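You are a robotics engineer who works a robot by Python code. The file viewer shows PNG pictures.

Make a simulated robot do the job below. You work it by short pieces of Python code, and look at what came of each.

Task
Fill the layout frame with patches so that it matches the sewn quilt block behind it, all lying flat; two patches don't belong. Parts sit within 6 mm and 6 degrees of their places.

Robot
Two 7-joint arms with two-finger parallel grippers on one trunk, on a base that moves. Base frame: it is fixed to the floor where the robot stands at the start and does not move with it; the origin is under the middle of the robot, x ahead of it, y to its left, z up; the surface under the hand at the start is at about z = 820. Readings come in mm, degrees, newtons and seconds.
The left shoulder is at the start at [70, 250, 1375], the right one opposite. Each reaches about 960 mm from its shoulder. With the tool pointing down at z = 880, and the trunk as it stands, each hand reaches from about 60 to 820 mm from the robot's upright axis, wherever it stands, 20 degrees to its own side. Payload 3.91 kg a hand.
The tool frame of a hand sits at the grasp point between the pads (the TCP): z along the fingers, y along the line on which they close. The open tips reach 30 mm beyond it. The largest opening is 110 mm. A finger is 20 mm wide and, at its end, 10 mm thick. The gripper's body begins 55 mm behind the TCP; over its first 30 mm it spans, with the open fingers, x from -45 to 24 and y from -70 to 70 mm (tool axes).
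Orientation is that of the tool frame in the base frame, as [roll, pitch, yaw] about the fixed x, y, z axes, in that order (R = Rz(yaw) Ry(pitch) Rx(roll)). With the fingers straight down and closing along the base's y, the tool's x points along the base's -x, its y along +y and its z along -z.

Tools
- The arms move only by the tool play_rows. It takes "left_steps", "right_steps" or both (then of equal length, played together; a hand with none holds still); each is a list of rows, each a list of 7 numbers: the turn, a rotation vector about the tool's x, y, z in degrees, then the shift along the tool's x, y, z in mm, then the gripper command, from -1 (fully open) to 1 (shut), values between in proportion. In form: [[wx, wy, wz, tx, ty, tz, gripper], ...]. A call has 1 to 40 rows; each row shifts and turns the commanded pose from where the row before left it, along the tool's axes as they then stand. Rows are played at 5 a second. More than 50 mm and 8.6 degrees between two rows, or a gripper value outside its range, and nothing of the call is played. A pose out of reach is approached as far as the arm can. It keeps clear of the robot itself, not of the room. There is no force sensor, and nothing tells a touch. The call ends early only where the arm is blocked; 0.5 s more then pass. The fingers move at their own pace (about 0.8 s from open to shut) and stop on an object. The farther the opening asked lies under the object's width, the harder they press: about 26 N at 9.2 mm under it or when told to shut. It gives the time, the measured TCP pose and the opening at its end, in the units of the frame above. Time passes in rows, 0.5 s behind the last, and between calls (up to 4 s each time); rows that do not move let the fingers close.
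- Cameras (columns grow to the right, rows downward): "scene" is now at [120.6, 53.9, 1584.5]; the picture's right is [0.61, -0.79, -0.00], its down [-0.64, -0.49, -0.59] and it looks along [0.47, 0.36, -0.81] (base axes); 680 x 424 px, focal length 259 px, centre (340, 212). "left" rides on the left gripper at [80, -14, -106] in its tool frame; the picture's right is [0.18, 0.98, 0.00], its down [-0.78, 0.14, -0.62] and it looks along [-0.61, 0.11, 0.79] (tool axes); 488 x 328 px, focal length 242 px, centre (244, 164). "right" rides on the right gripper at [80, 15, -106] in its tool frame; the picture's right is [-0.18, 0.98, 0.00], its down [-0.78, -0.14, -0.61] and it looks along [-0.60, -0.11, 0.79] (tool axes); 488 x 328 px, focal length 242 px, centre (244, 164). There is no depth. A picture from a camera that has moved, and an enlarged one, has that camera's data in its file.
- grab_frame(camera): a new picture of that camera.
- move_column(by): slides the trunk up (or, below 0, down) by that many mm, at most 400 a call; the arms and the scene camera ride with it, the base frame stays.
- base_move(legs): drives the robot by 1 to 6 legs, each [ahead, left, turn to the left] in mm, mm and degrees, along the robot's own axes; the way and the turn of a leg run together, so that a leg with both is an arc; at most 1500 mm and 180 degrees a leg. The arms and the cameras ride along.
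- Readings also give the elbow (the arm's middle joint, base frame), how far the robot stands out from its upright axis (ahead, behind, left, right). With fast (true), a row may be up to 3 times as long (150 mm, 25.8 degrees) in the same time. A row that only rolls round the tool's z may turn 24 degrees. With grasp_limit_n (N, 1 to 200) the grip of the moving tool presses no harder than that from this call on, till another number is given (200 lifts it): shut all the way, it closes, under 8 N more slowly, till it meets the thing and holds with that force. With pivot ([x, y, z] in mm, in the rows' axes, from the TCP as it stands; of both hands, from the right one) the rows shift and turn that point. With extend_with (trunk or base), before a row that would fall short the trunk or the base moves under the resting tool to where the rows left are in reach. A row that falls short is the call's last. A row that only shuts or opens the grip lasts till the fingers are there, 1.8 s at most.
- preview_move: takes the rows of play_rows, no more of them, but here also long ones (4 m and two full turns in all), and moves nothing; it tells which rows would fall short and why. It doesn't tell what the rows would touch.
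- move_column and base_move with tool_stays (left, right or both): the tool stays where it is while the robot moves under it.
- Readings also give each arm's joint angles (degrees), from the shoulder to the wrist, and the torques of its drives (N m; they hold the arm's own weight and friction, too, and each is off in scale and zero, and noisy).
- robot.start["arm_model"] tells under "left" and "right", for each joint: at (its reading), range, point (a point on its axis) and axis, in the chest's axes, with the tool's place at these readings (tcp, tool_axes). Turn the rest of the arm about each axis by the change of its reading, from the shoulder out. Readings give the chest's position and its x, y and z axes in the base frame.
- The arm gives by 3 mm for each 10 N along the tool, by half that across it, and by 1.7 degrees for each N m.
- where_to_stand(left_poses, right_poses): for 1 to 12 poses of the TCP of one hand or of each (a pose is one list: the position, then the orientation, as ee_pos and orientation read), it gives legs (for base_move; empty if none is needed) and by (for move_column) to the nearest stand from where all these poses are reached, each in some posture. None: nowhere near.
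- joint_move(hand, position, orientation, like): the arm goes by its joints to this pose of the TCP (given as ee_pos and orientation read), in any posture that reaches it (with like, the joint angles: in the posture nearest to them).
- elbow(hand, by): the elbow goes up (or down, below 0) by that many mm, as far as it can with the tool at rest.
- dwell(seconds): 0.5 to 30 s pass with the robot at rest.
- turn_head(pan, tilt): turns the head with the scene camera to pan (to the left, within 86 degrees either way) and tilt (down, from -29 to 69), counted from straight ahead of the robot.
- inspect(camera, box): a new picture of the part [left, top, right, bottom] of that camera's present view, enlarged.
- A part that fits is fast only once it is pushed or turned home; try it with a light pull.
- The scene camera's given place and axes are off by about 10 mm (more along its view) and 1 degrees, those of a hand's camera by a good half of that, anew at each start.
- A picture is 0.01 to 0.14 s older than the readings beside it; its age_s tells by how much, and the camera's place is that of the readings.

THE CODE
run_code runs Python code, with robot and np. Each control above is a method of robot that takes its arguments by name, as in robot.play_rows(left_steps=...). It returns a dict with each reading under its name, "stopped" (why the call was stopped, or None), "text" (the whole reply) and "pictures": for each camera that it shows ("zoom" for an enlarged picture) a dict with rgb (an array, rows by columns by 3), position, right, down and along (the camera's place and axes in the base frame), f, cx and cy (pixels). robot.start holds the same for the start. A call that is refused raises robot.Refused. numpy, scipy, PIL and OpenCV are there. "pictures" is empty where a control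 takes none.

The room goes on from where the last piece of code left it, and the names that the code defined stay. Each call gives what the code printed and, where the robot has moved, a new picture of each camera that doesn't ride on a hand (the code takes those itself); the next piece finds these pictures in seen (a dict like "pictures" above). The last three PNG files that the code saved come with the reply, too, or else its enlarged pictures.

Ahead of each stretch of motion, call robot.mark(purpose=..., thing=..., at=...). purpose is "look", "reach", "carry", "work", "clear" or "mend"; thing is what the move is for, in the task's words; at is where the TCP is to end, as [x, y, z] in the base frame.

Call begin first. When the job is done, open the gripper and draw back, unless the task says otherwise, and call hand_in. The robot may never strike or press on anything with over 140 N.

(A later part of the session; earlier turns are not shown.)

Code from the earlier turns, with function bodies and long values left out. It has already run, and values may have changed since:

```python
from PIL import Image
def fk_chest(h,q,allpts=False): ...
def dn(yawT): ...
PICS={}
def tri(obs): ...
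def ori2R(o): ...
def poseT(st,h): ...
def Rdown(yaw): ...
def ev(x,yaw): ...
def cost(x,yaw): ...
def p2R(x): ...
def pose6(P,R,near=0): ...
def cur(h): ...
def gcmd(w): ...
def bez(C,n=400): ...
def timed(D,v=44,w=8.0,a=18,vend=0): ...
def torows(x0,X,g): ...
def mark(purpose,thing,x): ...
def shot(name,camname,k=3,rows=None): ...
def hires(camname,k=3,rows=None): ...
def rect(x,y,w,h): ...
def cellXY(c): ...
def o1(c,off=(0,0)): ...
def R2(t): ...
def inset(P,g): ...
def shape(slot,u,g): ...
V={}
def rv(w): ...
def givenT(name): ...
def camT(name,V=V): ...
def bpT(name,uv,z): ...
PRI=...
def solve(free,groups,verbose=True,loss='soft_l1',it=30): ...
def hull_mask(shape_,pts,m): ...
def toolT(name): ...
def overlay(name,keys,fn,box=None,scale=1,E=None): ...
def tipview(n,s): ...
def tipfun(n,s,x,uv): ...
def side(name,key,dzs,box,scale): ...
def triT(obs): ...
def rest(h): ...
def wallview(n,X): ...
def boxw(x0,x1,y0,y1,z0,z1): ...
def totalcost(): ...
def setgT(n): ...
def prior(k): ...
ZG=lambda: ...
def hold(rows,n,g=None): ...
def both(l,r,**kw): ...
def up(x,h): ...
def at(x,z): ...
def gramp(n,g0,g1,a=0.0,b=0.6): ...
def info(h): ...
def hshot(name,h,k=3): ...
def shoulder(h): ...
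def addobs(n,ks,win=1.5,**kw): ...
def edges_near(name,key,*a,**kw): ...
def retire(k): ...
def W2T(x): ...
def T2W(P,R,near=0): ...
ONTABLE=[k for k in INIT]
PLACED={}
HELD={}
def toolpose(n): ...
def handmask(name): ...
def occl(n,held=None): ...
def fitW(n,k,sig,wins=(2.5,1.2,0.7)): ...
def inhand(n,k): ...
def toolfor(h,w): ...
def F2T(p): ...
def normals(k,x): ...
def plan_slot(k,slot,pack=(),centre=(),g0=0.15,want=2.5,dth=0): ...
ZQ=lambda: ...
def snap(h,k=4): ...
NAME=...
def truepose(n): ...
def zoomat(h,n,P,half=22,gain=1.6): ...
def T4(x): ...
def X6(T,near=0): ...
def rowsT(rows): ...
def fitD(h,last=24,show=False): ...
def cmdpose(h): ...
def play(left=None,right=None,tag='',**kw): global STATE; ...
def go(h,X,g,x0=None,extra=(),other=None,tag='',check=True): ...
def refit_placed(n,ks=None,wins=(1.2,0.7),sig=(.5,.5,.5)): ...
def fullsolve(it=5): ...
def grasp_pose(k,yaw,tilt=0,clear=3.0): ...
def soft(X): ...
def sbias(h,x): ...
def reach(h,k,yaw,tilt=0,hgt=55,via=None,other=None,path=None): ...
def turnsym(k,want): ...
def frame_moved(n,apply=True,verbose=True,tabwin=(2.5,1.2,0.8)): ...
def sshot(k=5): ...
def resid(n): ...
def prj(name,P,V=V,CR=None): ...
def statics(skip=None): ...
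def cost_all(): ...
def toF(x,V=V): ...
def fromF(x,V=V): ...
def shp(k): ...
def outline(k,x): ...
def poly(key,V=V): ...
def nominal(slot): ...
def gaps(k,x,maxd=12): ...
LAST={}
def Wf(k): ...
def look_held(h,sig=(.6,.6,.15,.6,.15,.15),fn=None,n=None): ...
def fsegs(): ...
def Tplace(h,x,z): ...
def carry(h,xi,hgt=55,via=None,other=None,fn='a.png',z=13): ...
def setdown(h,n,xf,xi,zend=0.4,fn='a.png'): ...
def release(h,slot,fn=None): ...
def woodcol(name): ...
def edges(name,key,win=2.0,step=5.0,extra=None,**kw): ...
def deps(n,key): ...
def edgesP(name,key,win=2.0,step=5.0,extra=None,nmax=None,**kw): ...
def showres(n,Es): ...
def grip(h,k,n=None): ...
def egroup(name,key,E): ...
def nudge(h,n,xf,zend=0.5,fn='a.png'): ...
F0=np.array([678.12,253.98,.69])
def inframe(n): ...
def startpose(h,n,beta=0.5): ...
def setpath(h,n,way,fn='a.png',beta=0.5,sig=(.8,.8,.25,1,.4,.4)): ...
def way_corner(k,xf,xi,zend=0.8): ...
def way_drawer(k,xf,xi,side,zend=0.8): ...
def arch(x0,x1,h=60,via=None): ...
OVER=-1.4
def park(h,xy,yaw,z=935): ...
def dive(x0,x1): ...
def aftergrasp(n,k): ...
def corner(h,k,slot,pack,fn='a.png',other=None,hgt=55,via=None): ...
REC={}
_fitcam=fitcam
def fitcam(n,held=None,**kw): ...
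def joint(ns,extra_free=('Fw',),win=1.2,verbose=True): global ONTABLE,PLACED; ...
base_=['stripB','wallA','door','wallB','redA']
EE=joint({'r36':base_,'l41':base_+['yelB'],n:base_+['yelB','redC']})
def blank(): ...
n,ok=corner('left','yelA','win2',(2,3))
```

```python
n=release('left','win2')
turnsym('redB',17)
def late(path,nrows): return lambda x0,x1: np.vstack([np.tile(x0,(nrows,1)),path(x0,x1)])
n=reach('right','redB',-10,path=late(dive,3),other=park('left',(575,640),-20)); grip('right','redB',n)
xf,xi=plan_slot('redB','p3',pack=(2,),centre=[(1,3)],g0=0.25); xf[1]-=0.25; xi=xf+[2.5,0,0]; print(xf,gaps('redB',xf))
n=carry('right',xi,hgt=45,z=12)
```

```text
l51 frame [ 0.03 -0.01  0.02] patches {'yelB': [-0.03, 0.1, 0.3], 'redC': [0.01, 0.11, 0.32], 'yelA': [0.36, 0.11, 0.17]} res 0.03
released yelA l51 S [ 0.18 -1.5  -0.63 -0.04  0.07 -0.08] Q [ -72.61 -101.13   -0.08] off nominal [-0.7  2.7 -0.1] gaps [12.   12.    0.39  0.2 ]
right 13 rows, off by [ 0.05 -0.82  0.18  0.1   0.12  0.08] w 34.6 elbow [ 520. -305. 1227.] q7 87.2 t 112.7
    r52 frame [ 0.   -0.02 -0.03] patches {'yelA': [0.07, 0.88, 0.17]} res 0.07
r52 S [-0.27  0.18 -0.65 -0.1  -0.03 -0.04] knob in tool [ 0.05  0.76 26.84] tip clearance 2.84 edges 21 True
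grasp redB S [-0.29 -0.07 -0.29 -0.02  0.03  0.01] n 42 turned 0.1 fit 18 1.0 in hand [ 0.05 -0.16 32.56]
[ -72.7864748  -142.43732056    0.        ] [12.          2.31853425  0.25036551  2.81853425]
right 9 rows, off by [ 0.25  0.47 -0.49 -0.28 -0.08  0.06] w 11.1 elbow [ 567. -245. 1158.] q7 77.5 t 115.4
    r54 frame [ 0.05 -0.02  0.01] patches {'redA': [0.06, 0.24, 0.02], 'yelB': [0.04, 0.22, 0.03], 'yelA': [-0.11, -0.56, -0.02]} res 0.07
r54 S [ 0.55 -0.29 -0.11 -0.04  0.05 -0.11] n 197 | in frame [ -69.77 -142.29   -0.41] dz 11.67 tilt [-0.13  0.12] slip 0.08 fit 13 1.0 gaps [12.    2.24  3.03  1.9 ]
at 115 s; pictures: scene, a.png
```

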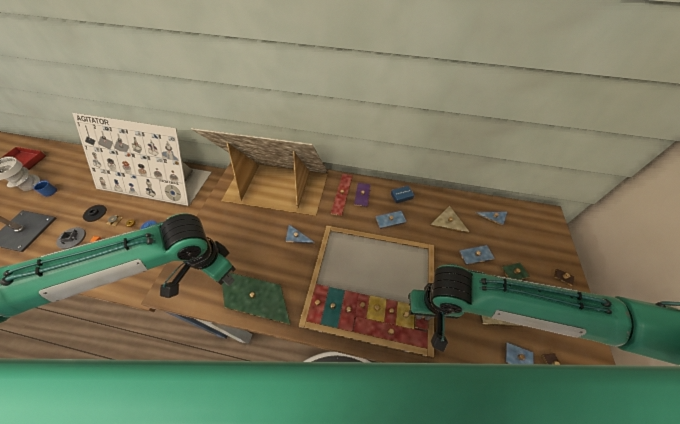

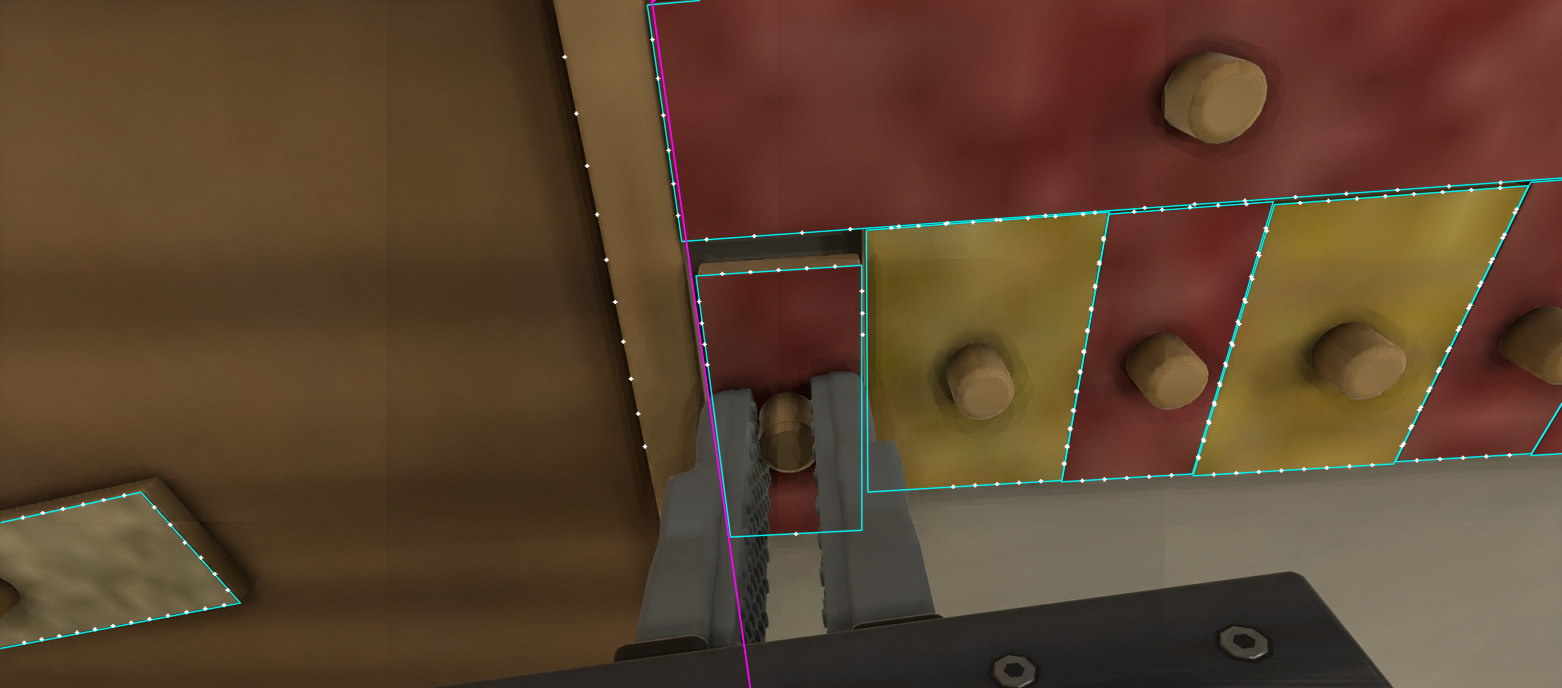

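```python
WALL=np.array([144.5,-161.3,-144.3,160.55])
def gaps(k,x,maxd=12):
    Pg=outline(k,x); obs=[outline(j,V['Q:'+j]) for j in PLACED if j!=k]
    Fi=np.array([[WALL[0],WALL[3]],[WALL[0],WALL[1]],[WALL[2],WALL[1]],[WALL[2],WALL[3]]])[::-1]; segs=[(O[i],O[(i+1)%len(O)]) for O in obs+[Fi] for i in range(len(O))]
    out=[]
    for i in range(len(Pg)):
        a,b=Pg[i],Pg[(i+1)%len(Pg)]; L=np.linalg.norm(b-a); e=(b-a)/L; nr=np.array([-e[1],e[0]]); best=maxd
        for c,d in segs:
            e2=(d-c)/np.linalg.norm(d-c)
            if e2@e>-0.98: continue
            s0,s1=(d-a)@e,(c-a)@e; lo,hi=max(s0,0),min(s1,L)
            if hi-lo<7: continue
            for s in(lo,hi):
                dist=((d+(c-d)*(s-s0)/(s1-s0))-a)@nr
                if dist>-8: best=min(best,dist)
        out.append(best)
    return np.array(out)
def fitcam(n,held=None,wins=(2.4,1.2,0.8),fsig=(.15,.15,.04),qsig=(.25,.25,.25),loose=None,show=True):
    PRI['F']=(F0,fsig); V['F']=F0.copy(); old={k:V['Q:'+k].copy() for k in PLACED}
    for k in PLACED: PRI['Q:'+k]=(old[k],(1,1,1) if k==loose else qsig)
    tcp=toolpose(n)[0]; over=np.abs(tcp[:2]-F0[:2]).max()<165
    def seen_well(k,E):
        c=np.bincount(E[:,0].astype(int),minlength=4); return over and (c>=3).sum()>=2 and len(E)>=8 and np.linalg.norm(fromF(V[k])[:2]-tcp[:2])<170
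    for j,w in enumerate(wins):
        ex=occl(n,held); Es={k:edges(n,k,w,extra=ex,step=4.5) for k in statics(held)}; Es={k:E for k,E in Es.items() if len(E)>=3}
        if not over: Es={k:E for k,E in Es.items() if k[0]!='Q'}
        if not Es: return {},None
        fr=['S:'+n]+(['F'] if j>0 else [])+[k for k in Es if k[0]=='Q' and (j>0 or k[2:]==loose) and seen_well(k,Es[k])]
        sd=solve(fr,[egroup(n,k,E) for k,E in Es.items()],verbose=False,it=8)
    mv={k:(V['Q:'+k]-old[k]).round(2).tolist() for k in PLACED if np.abs(V['Q:'+k]-old[k]).max()>0.25}
    rr_=np.concatenate([egroup(n,k,E)[0].mm(V) for k,E in Es.items() if k!='Fout']+[[0]])
    if show and (mv or np.abs(V['F']-F0).max()>0.25 or np.median(np.abs(rr_))>0.12): print('   ',n,'frame',(V['F']-F0).round(2),'patches',mv,'res',np.median(np.abs(rr_)).round(2))
    LAST['Es']=Es
    return Es,sd['S:'+n]
xf,_=plan_slot('redB','p3',pack=(2,),centre=[(1,3)],g0=-1.2); xi=np.array([Wf('redB')[0],xf[1],0]); print(xf,xi,gaps('redB',xi))
n=setpath('right',n,way_corner('redB',xf,xi))
```

```text
[ -74.08840296 -142.88616791    0.        ] [ -69.76769026 -142.88616791    0.        ] [12.          2.7152827   3.12071271  2.72015295]
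   lag at hover [ 0.69  0.09 -0.34 -0.38 -0.12  0.11]
right 6 rows, off by [ 0.08  0.48 -0.15  0.1  -0.07 -0.02] w 11.1 elbow [ 563. -243. 1158.] q7 77.1 t 117.1
r55 S [ 1.33 -0.86  0.03 -0.03  0.12 -0.03] n 190 | in frame [ -72.66 -143.47    0.07] dz 0.56 tilt [-0.13  0.14] slip 0.29 fit 11 1.0 gaps [12.    2.09  0.17  3.21]
   aimed at [ -74.09 -142.89    0.      0.8 ]
at 117 s; pictures: scene, a.png
```

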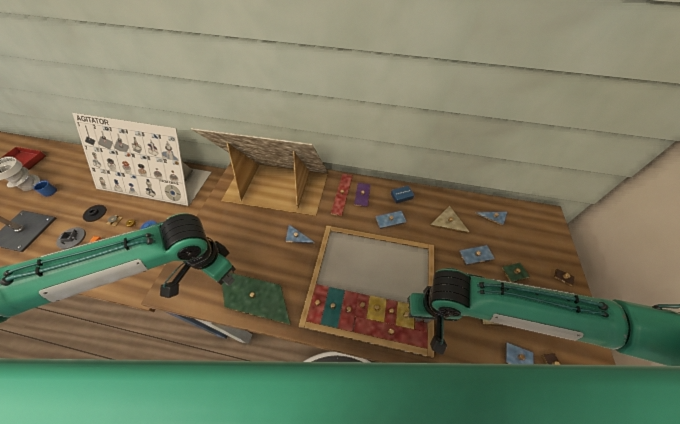

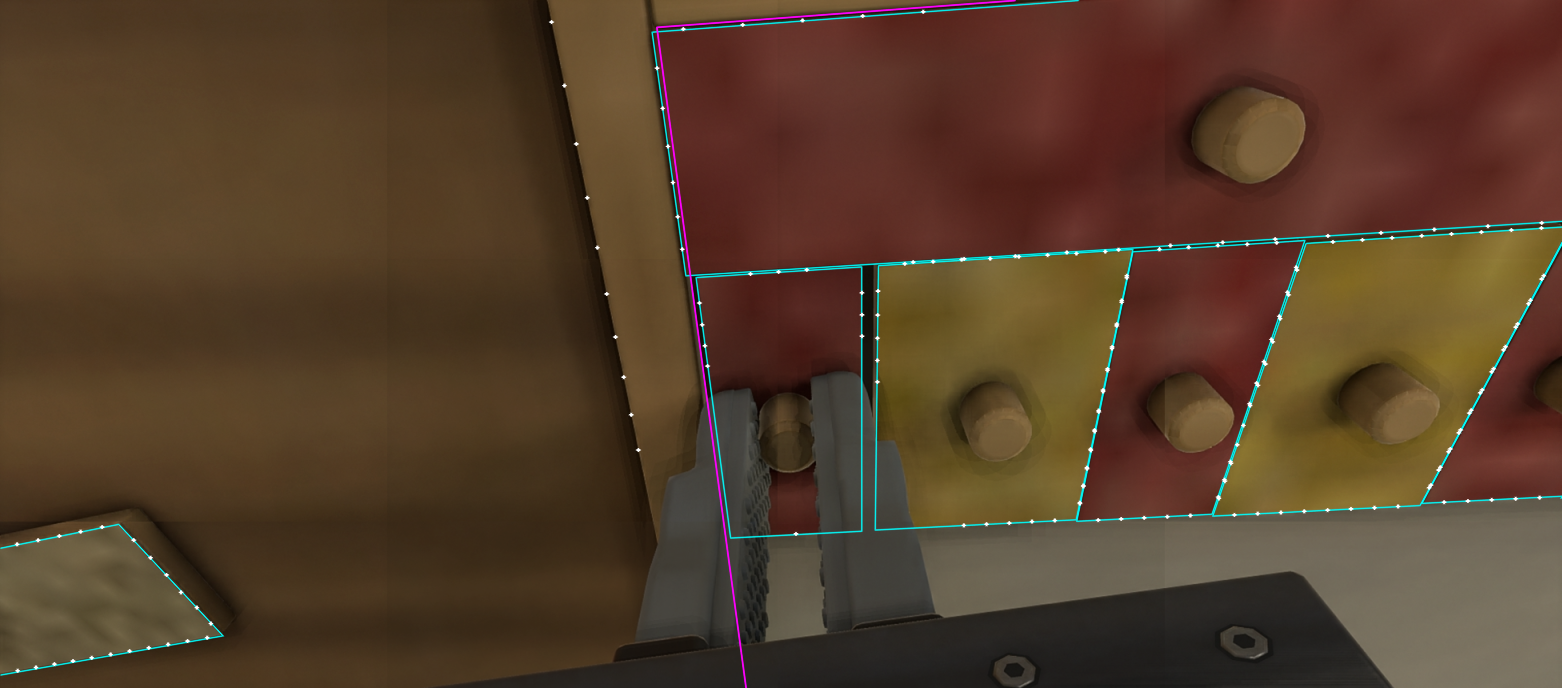

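```python
HP2=np.array([[x,y,z_] for x in(55,108) for y in(-12,40) for z_ in(-80,-135)]+[[x,y,z_] for x in(-45,24) for y in(-60,60) for z_ in(-55,-115)]+[[0,y,30] for y in(-28,28)]+[[52*np.cos(a),52*np.sin(a),-190] for a in np.arange(0,6.28,.5)])
def sweep(X):
    H=np.vstack([x[:3]+HP2@p2R(x).T for x in X]); far=H[H[:,0]>860]
    return 'max X %.0f, max Y beyond X=860: %.0f'%(H[:,0].max(),far[:,1].max() if len(far) else 0)
n=release('right','p3')
turnsym('stripA',-89); xg=grasp_pose('stripA',70,15); print(sweep(arch(cmdpose('right'),xg,55)))
n=reach('right','stripA',70,tilt=15); grip('right','stripA',n)
xf,xi=plan_slot('stripA','top',pack=(1,2),g0=0.25,want=3); xh=Tplace('right',xi,13); print(xf,xi,xh.round(1),sweep(arch(cmdpose('right'),xh,55)))
overlay(n,statics('stripA')+['W:stripA'],'a.png',[0,0,1952,860],0.8)
```

```text
released redB r56 S [ 0.32 -1.02 -0.97 -0.09  0.04 -0.12] Q [ -72.42 -143.22    0.13] off nominal [-0.5  0.6  0.1] gaps [12.    2.3   0.47  2.95]
max X 1050, max Y beyond X=860: 455
right 17 rows, off by [ 0.47 -1.15 -1.22 -0.23 -0.18 -0.2 ] w 33.0 elbow [ 716.  110. 1166.] q7 -24.4 t 122.1
r57 S [ 0.13 -0.16  0.76 -0.07 -0.06  0.13] knob in tool [ 1.5   1.01 28.76] tip clearance 2.63 edges 43 True
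grasp stripA S [-0.4  -1.27 -0.15 -0.09 -0.02  0.11] n 38 turned -0.02 fit 76 0.96 in hand [ 3.03 -0.07 33.97]
[-20.02358572 -65.45817161   0.        ] [-17.27358572 -62.70817161   0.        ] [656.3 193.1 877.1 -19.   -5.  -13.8] max X 1050, max Y beyond X=860: 455
at 123 s; pictures: scene, a.png
```

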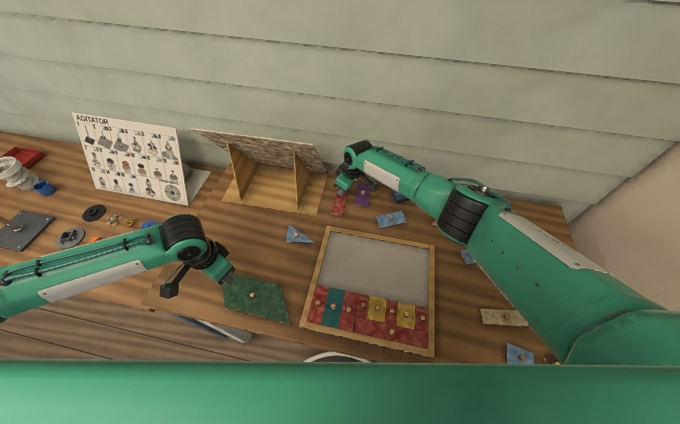

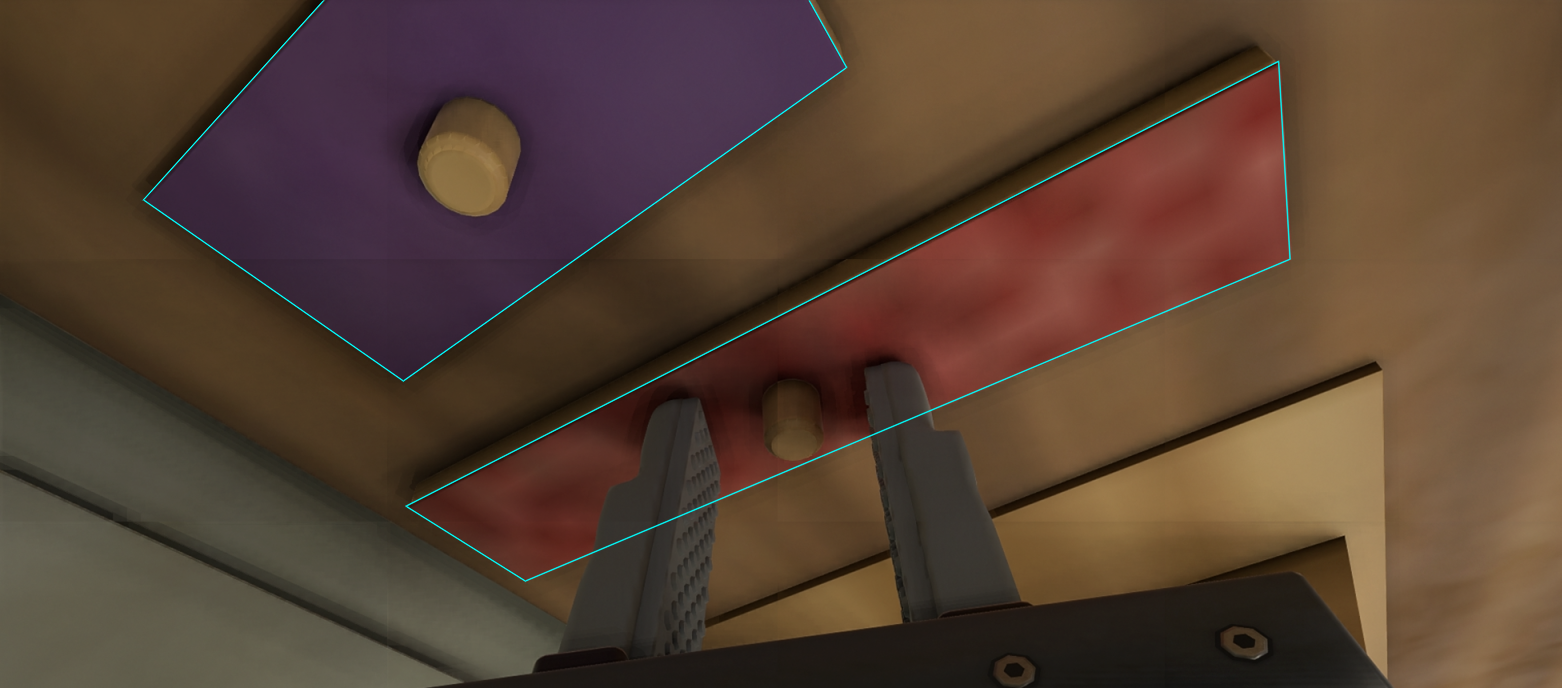

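```python
n=carry('right',xi,fn='b.png',z=14)
xf,xi=plan_slot('stripA','top',pack=(1,2),g0=0.25,want=3); xo=xf+[-2.4,-1.6,0]
assert np.abs(Wf('stripA')-xi).max()<5 and 9<V['W:stripA'][2]-ZQ()<18
n=setpath('right',n,way_corner('stripA',xo,xi,zend=1.0))
```

```text
right 17 rows, off by [-0.44  0.3  -0.4   0.21  0.17  0.17] w 11.1 elbow [ 588. -162. 1094.] q7 107.4 t 127.4
    r59 frame [-0.25  0.11 -0.04] patches {} res 0.07
r59 S [-0.41 -0.11  0.19 -0.08 -0.04  0.  ] n 232 | in frame [-17.95 -62.48   0.27] dz 14.21 tilt [0.04 0.14] slip 0.05 fit 70 1.0 gaps [12.    3.13  2.27 12.  ]
   lag at hover [-0.78  0.35  0.23  0.21  0.09  0.13]
right 6 rows, off by [ 1.48  1.32 -0.1   0.2   0.38 -0.13] w 11.1 elbow [ 582. -163. 1091.] q7 107.8 t 128.8
    r60 frame [-0.24  0.03 -0.04] patches {'redC': [-0.25, -0.05, -0.05]} res 0.07
r60 S [-0.2   1.06  0.38 -0.14 -0.06 -0.14] n 198 | in frame [-21.09 -64.93   0.15] dz 1.46 tilt [ 0.09 -0.15] slip 0.1 fit 70 1.0 gaps [12.    0.73 -0.77 12.  ]
   aimed at [-22.51 -67.06   0.     1.  ]
at 129 s; pictures: scene, b.png, a.png
```

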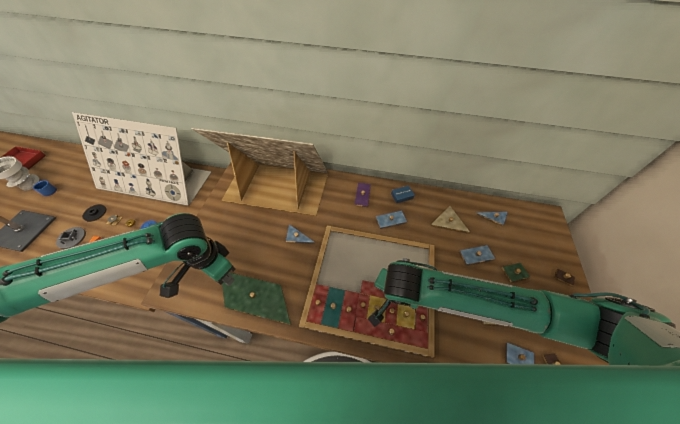

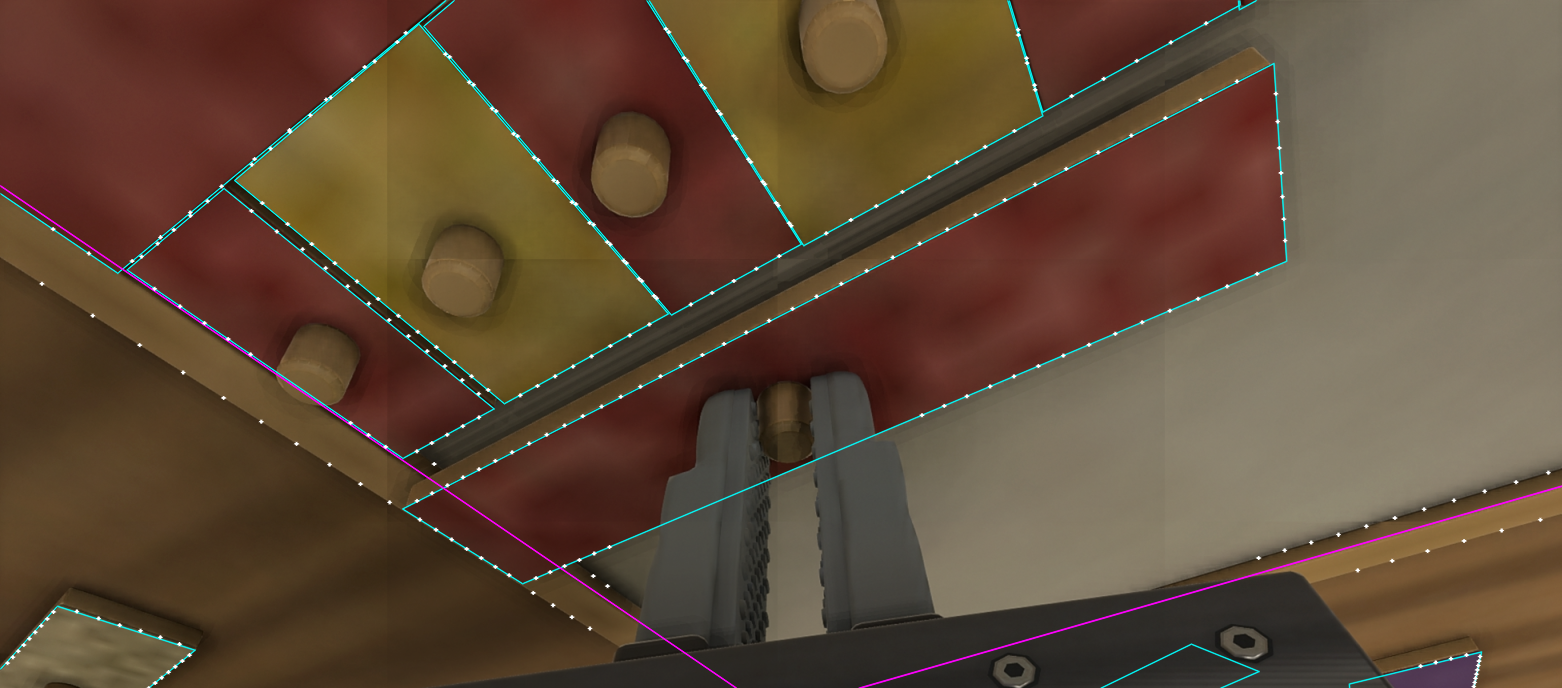

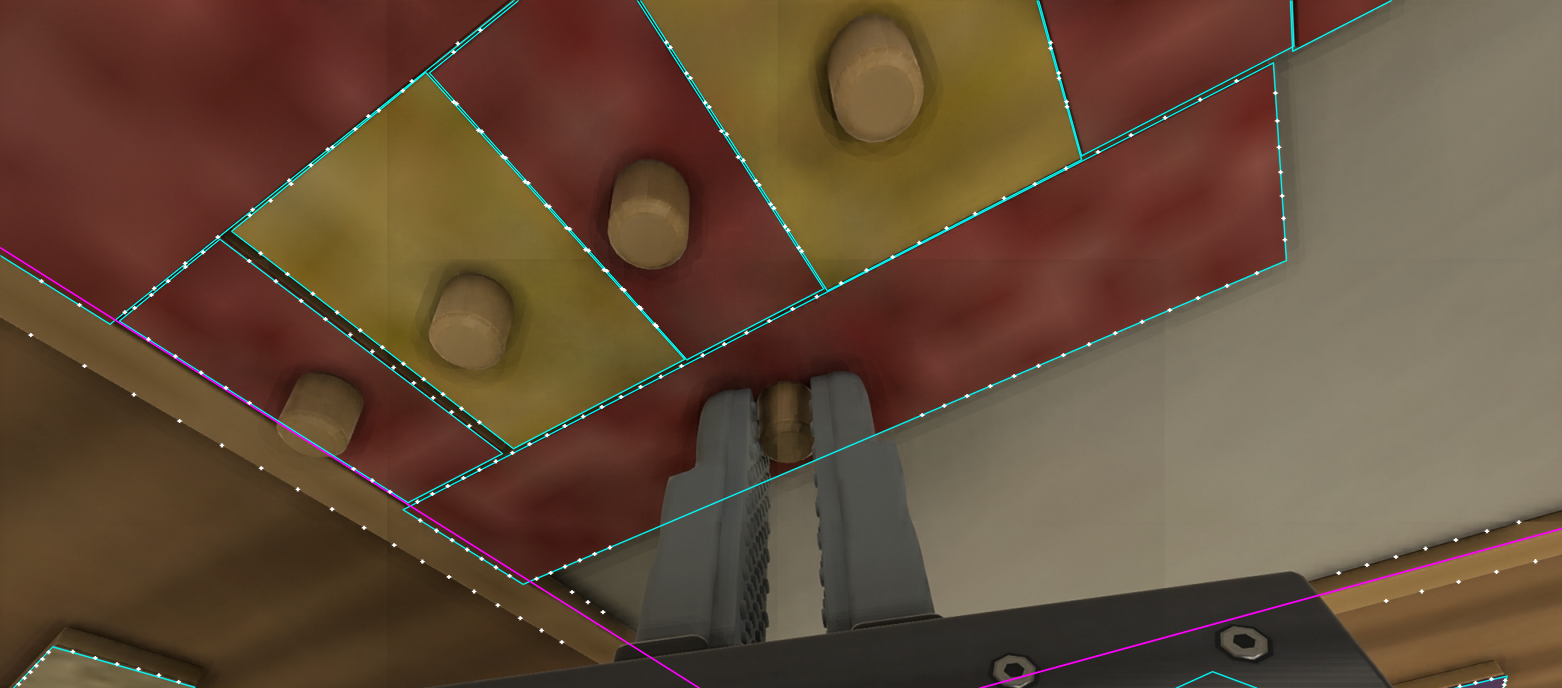

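```python
V['Q:yelB'][0]-=0.9
n=release('right','top','b.png')
for k in PLACED: print(' ',k,V['Q:'+k].round(2),gaps(k,V['Q:'+k]).round(2))
turnsym('lintel',-9)
n=reach('right','lintel',-5); grip('right','lintel',n)
xf,_=plan_slot('lintel','lintel',pack=(2,3),g0=0.2); print(xf,gaps('lintel',xf)); xi=xf+[47,-3,0]
n=carry('right',xi)
```

```text
r61 frame [-0.01 -0.08 -0.04] patches {'yelB': [0.25, -0.07, -0.13], 'stripA': [0.45, 0.15, -0.17]} res 0.09
released stripA r61 S [-0.81  0.49 -0.11 -0.07 -0.03 -0.25] Q [-20.64 -64.78  -0.01] off nominal [-0.7 -0.9 -0. ] gaps [12.    0.93  0.43 12.  ]
  stripB [-124.15  -65.62   -0.14] [-0.05  0.04  0.23  3.66]
  wallA [-91.82 140.65  -0.06] [12.    0.31  0.81  0.15]
  door [-92.03  96.78   0.14] [12.   -0.09  0.56  0.31]
  wallB [-91.93  53.44   0.08] [12.   -0.19  0.69 -0.09]
  redA [-72.58  18.24   0.11] [ 0.56  0.24 -0.05 -0.19]
  yelB [-72.46 -21.41   0.07] [0.43 0.28 0.13 0.24]
  redC [-72.49 -61.09   0.04] [0.46 0.34 0.23 0.28]
  yelA [ -72.51 -100.87    0.13] [0.43 2.99 0.24 0.34]
  redB [ -72.57 -143.34   -0.06] [0.53 2.23 0.37 2.99]
  stripA [-20.64 -64.78  -0.01] [12.    0.93  0.43 12.  ]
right 13 rows, off by [ 2.48 -1.62  1.14 -0.1   0.09 -0.11] w 34.3 elbow [ 501. -337. 1302.] q7 62.3 t 133.0
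r62 S [-0.71 -0.59  0.18  0.01  0.07  0.06] knob in tool [ 2.01  1.63 28.38] tip clearance 4.37 edges 39 True
grasp lintel S [ 0.26 -0.91 -0.51 -0.01  0.03  0.06] n 27 turned 0.1 fit 68 1.0 in hand [ 1.5  -0.08 32.54]
[-20.25344233  96.71548321   0.        ] [12.          2.26069135  0.2         0.2       ]
right 17 rows, off by [-0.81 -0.54 -0.6   0.28  0.06 -0.14] w 10.9 elbow [ 650.  -20. 1084.] q7 98.3 t 138.2
    r64 frame [-0.42 -0.01 -0.03] patches {'door': [0.18, 0.31, 0.05]} res 0.08
r64 S [ 0.84  1.75 -0.17 -0.13 -0.   -0.14] n 183 | in frame [27.13 94.63  0.13] dz 12.5 tilt [-0.08 -0.1 ] slip 0.09 fit 50 1.0 gaps [12.   12.   12.    2.25]
at 138 s; pictures: scene, b.png, a.png
```

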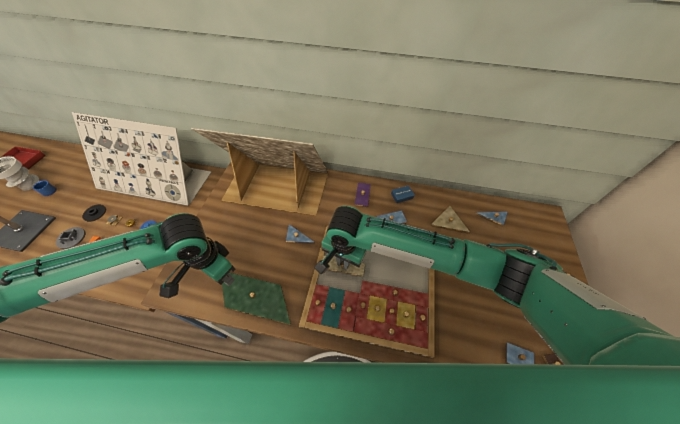

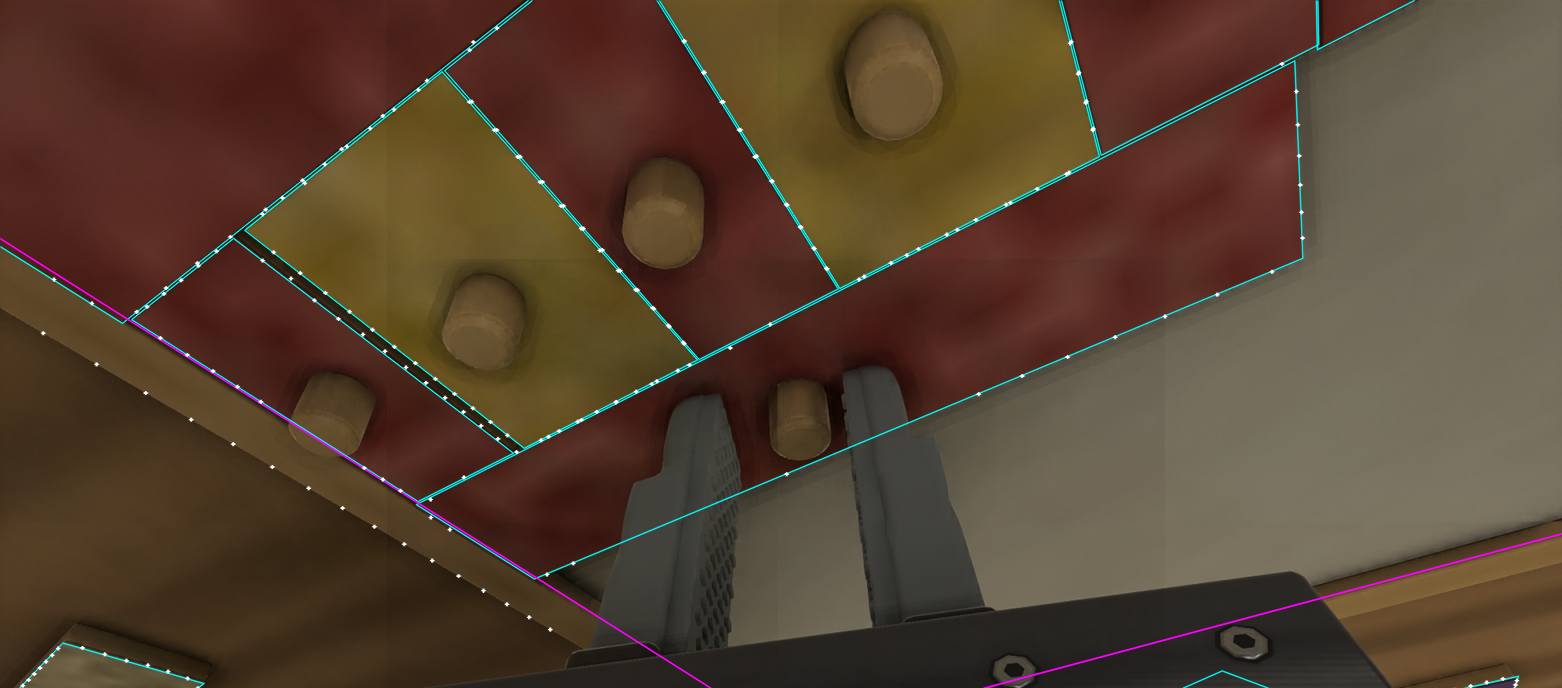

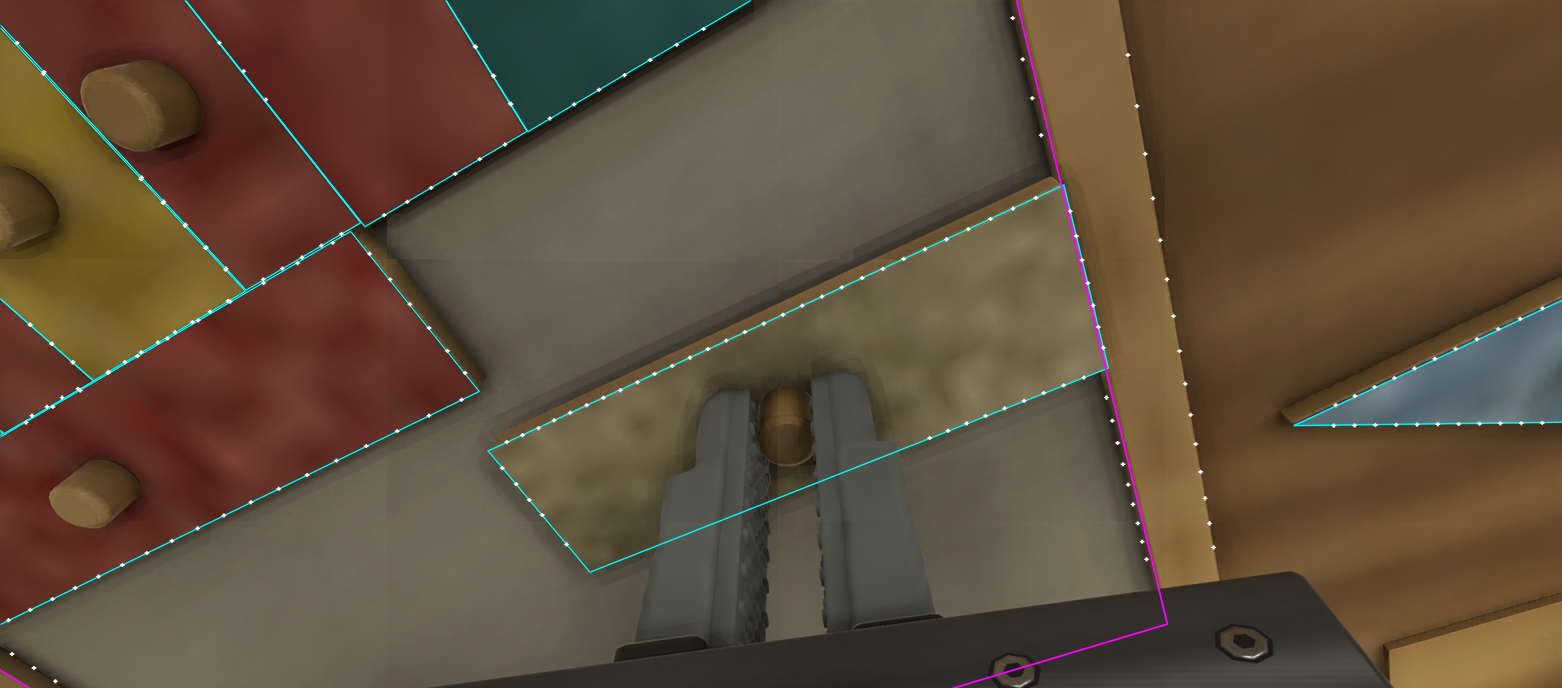

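```python
xf,_=plan_slot('lintel','lintel',pack=(2,3),g0=0.2); xi=np.array([xf[0]+47,xf[1]-2.6,0]); xo=xf+[-2.0,0.9,0]
w=way_drawer('lintel',xo,xi,xo[1],zend=1.0); print(np.round(w,1))
n=setpath('right',n,w)
```

```text
[[ 26.8  94.1   0.    9.5]
 [ 26.8  94.1   0.    4. ]
 [ 25.8  96.4   0.    2.2]
 [ 22.8  97.6   0.    1.8]
 [ 15.   97.6   0.    1.8]
 [  3.1  97.6   0.    1.8]
 [ -9.4  97.6   0.    1.8]
 [-18.8  97.6   0.    1.8]
 [-22.2  97.6   0.    1. ]]
   lag at hover [ 0.02  0.72 -0.51  0.13 -0.08 -0.14]
right 9 rows, off by [ 1.32 -1.79  1.5   0.27  0.03 -0.2 ] w 10.9 elbow [ 637.  -24. 1073.] q7 103.1 t 140.3
    r65 frame [-0.01  0.01  0.  ] patches {'stripA': [-0.04, -0.46, 0.07]} res 0.05
r65 S [ 0.27  0.2   0.09 -0.02 -0.03 -0.04] n 231 | in frame [-20.74  95.92  -0.03] dz 2.64 tilt [-0.06 -0.11] slip 0.23 fit 53 1.0 gaps [12.    1.82 -0.27  0.99]
   aimed at [-22.23  97.62   0.     1.  ]
at 140 s; pictures: scene, a.png
```

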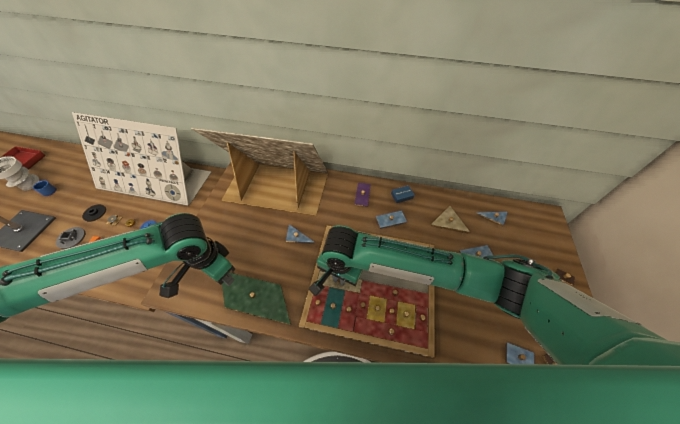

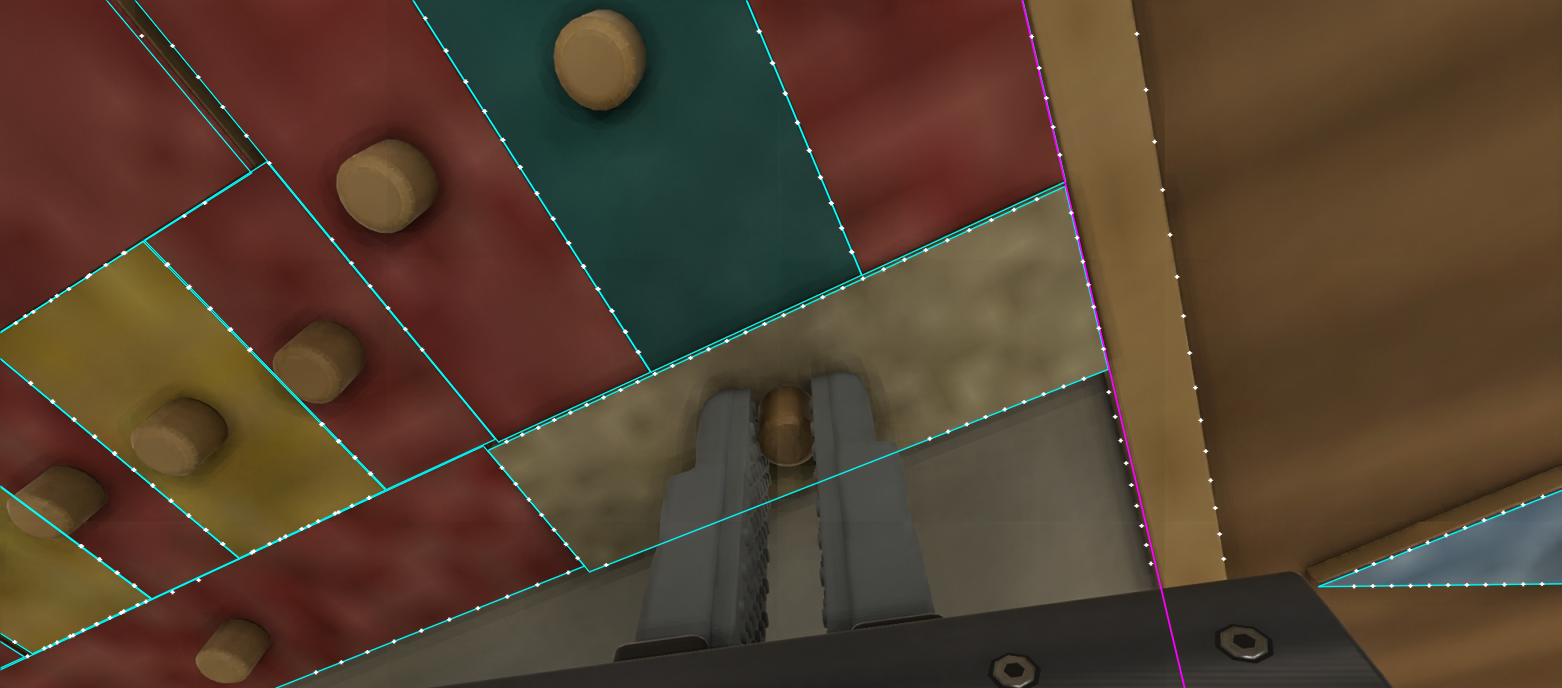

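```python
def release(h,slot,fn=None):
    k=HELD[h][0]; dz=V['W:'+k][2]-ZQ(); rows=[]
    if dz>1.7: rows=[[0.,0,0,*map(float,p2R(cur(h)).T@[0,0,0.8-dz]),1.]]
    mark('clear',NAME[k],cur(h)); play(**{h:rows+[[0.,0,0,0,0,0,gcmd(24)]]},tag='rel')
    V['Q:'+k]=Wf(k); PLACED[k]=slot; del HELD[h]
    n=snap(h); Es,_=fitcam(n,loose=k)
    print('released',k,n,'S',V['S:'+n].round(2),'Q',V['Q:'+k].round(2),'off nominal',(V['Q:'+k]-nominal(slot)).round(1),'gaps',gaps(k,V['Q:'+k]).round(2))
    if fn: overlay(n,[q for q in statics() if q[0]!='F']+fsegs(),fn,[0,0,1952,860],0.8,list(Es.values()))
    return n
n=release('right','lintel','b.png')
turnsym('skyA',-27)
n=reach('right','skyA',12); grip('right','skyA',n)
n,ok=corner('right','skyA','sky1',(0,3),hgt=45)
```

```text
r66 frame [-0.05  0.03  0.02] patches {'door': [-0.26, -0.07, -0.03], 'lintel': [0.36, -0.19, 0.08]} res 0.06
released lintel r66 S [ 0.43 -0.05 -1.06 -0.07 -0.14 -0.05] Q [-20.38  95.73   0.05] off nominal [-0.4 -0.1  0. ] gaps [12.    1.57  0.17  1.17]
right 13 rows, off by [-0.1  -0.83  1.18 -0.1   0.02 -0.1 ] w 33.4 elbow [ 695.  -66. 1147.] q7 44.4 t 144.1
r67 S [-0.59 -0.66 -0.02 -0.02  0.03 -0.02] knob in tool [-0.96  1.28 28.24] tip clearance 4.23 edges 37 True
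grasp skyA S [-0.38 -0.65  0.23  0.02 -0.03  0.05] n 39 turned 0.12 fit 57 1.0 in hand [-0.05 -0.08 32.05]
   seat [120.56 112.64   0.  ] entry [118.31 110.39   0.  ]
right 10 rows, off by [-1.65 -0.66 -1.04  0.03 -0.07 -0.04] w 11.2 elbow [ 678.   16. 1105.] q7 89.5 t 147.0
r69 S [-0.28  0.78  0.87 -0.09  0.   -0.02] n 73 | in frame [116.3  110.36   0.04] dz 13.02 tilt [-0.2  0. ] slip 0.09 fit 41 1.0 gaps [ 4.48 12.   12.    2.52]
   lag at hover [-1.88 -0.1  -0.04  0.01 -0.16 -0.04]
right 6 rows, off by [-1.65 -0.43  1.7   0.06 -0.41  0.39] w 11.2 elbow [ 677.   23. 1103.] q7 88.0 t 148.4
r70 S [ 0.42 -0.55 -0.36 -0.04 -0.   -0.01] n 60 | in frame [120.75 112.98  -0.06] dz 2.12 tilt [-0.56  0.52] slip 0.13 fit 41 1.0 gaps [ 0.02 12.   12.   -0.11]
   aimed at [122.21 114.29   0.     0.8 ]
   seated
at 148 s; pictures: scene, b.png, a.png
```

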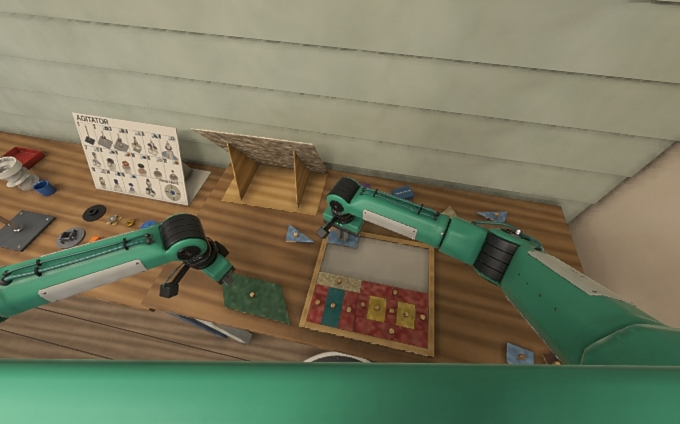

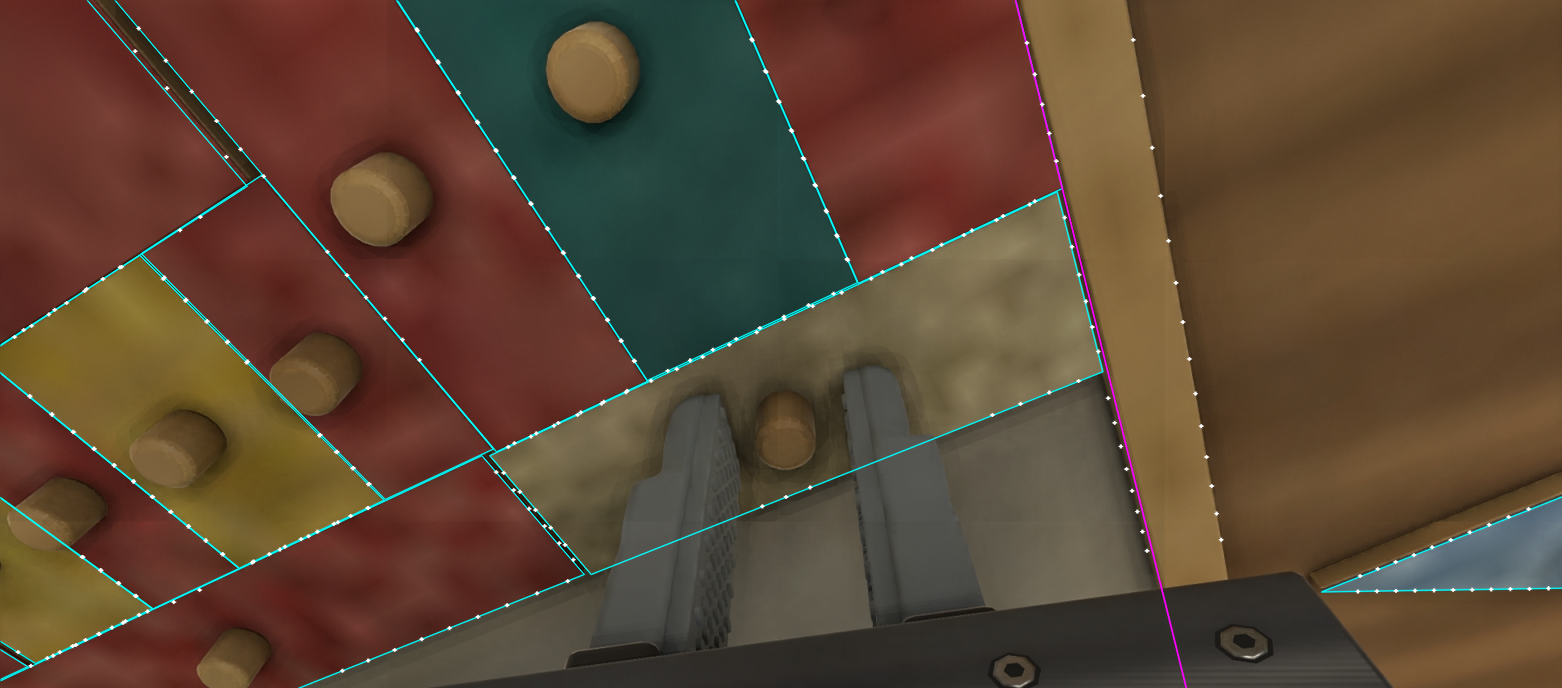

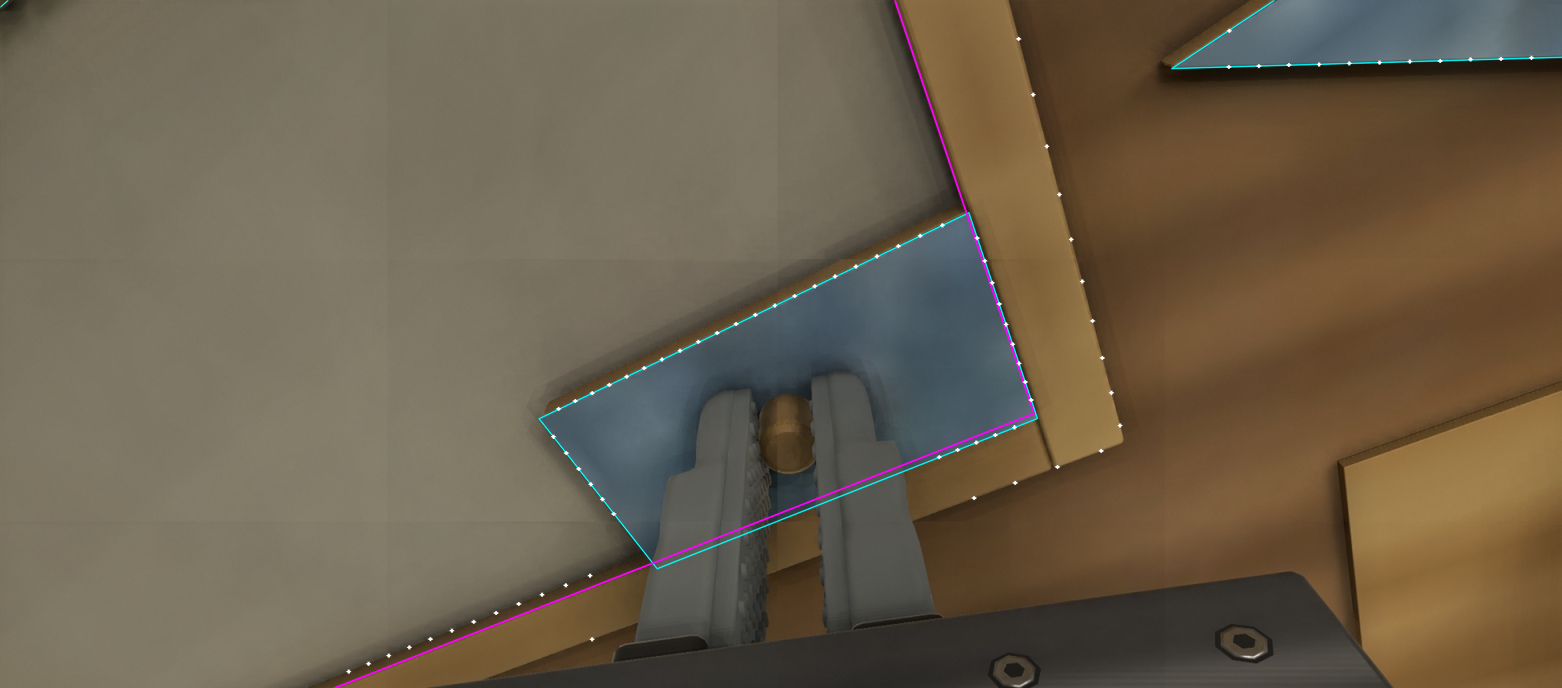

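```python
n=release('right','sky1')
turnsym('chimB',-68)
n=reach('right','chimB',35); n=grip('right','chimB',n)
overlay(n,statics('chimB')+['W:chimB'],'b.png',[500,200,1500,800],1.2,[edges(n,'W:chimB',.7,step=3)])
n,ok=corner('right','chimB','chim1',(0,3))
```

```text
r71 frame [-0.02  0.01  0.  ] patches {'skyA': [0.07, -0.49, 0.06]} res 0.02
released skyA r71 S [-0.38  0.11 -0.85 -0.24  0.04  0.03] Q [120.82 112.48   0.  ] off nominal [1.  0.6 0. ] gaps [-0.01 12.   12.    0.41]
right 22 rows, off by [ 0.13 -1.2  -0.73  0.2   0.28 -0.05] w 33.9 elbow [ 528. -323. 1279.] q7 -28.5 t 154.4
r72 S [ 0.04 -0.27 -0.21 -0.03 -0.07 -0.06] knob in tool [-0.14  1.26 26.17] tip clearance 2.12 edges 16 True
grasp chimB S [-0.29 -0.38 -0.2  -0.04 -0.02 -0.08] n 33 turned 0.19 fit 13 1.0 in hand [ 0.68 -0.1  32.4 ]
   seat [120.56  48.88   0.  ] entry [118.31  46.63   0.  ]
right 20 rows, off by [-0.66  0.86 -1.07  0.02  0.03 -0.03] w 11.1 elbow [ 668.  -47. 1106.] q7 106.3 t 160.1
    r74 frame [-0.03 -0.03 -0.01] patches {'skyA': [0.29, -0.09, 0.13]} res 0.05
r74 S [ 0.42  0.79  0.62 -0.11 -0.13  0.07] n 86 | in frame [118.55  48.23   0.06] dz 12.93 tilt [-0.08 -0.16] slip 0.05 fit 11 1.0 gaps [ 2.25 12.   12.    0.78]
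   lag at hover [ 0.05  1.51 -0.15  0.08 -0.08 -0.17]
right 6 rows, off by [-0.75 -1.63  1.27 -0.01  0.06  0.19] w 11.1 elbow [ 667.  -41. 1105.] q7 105.2 t 161.7
r75 S [-0.02  0.21 -0.23 -0.15 -0.06  0.06] n 75 | in frame [121.51  48.5    0.41] dz 2.07 tilt [-0.05  0.2 ] slip 0.36 fit 11 1.0 gaps [-0.81 12.   12.    0.35]
   aimed at [122.21  50.39   0.     0.8 ]
   seated
at 162 s; pictures: scene, b.png, a.png
```

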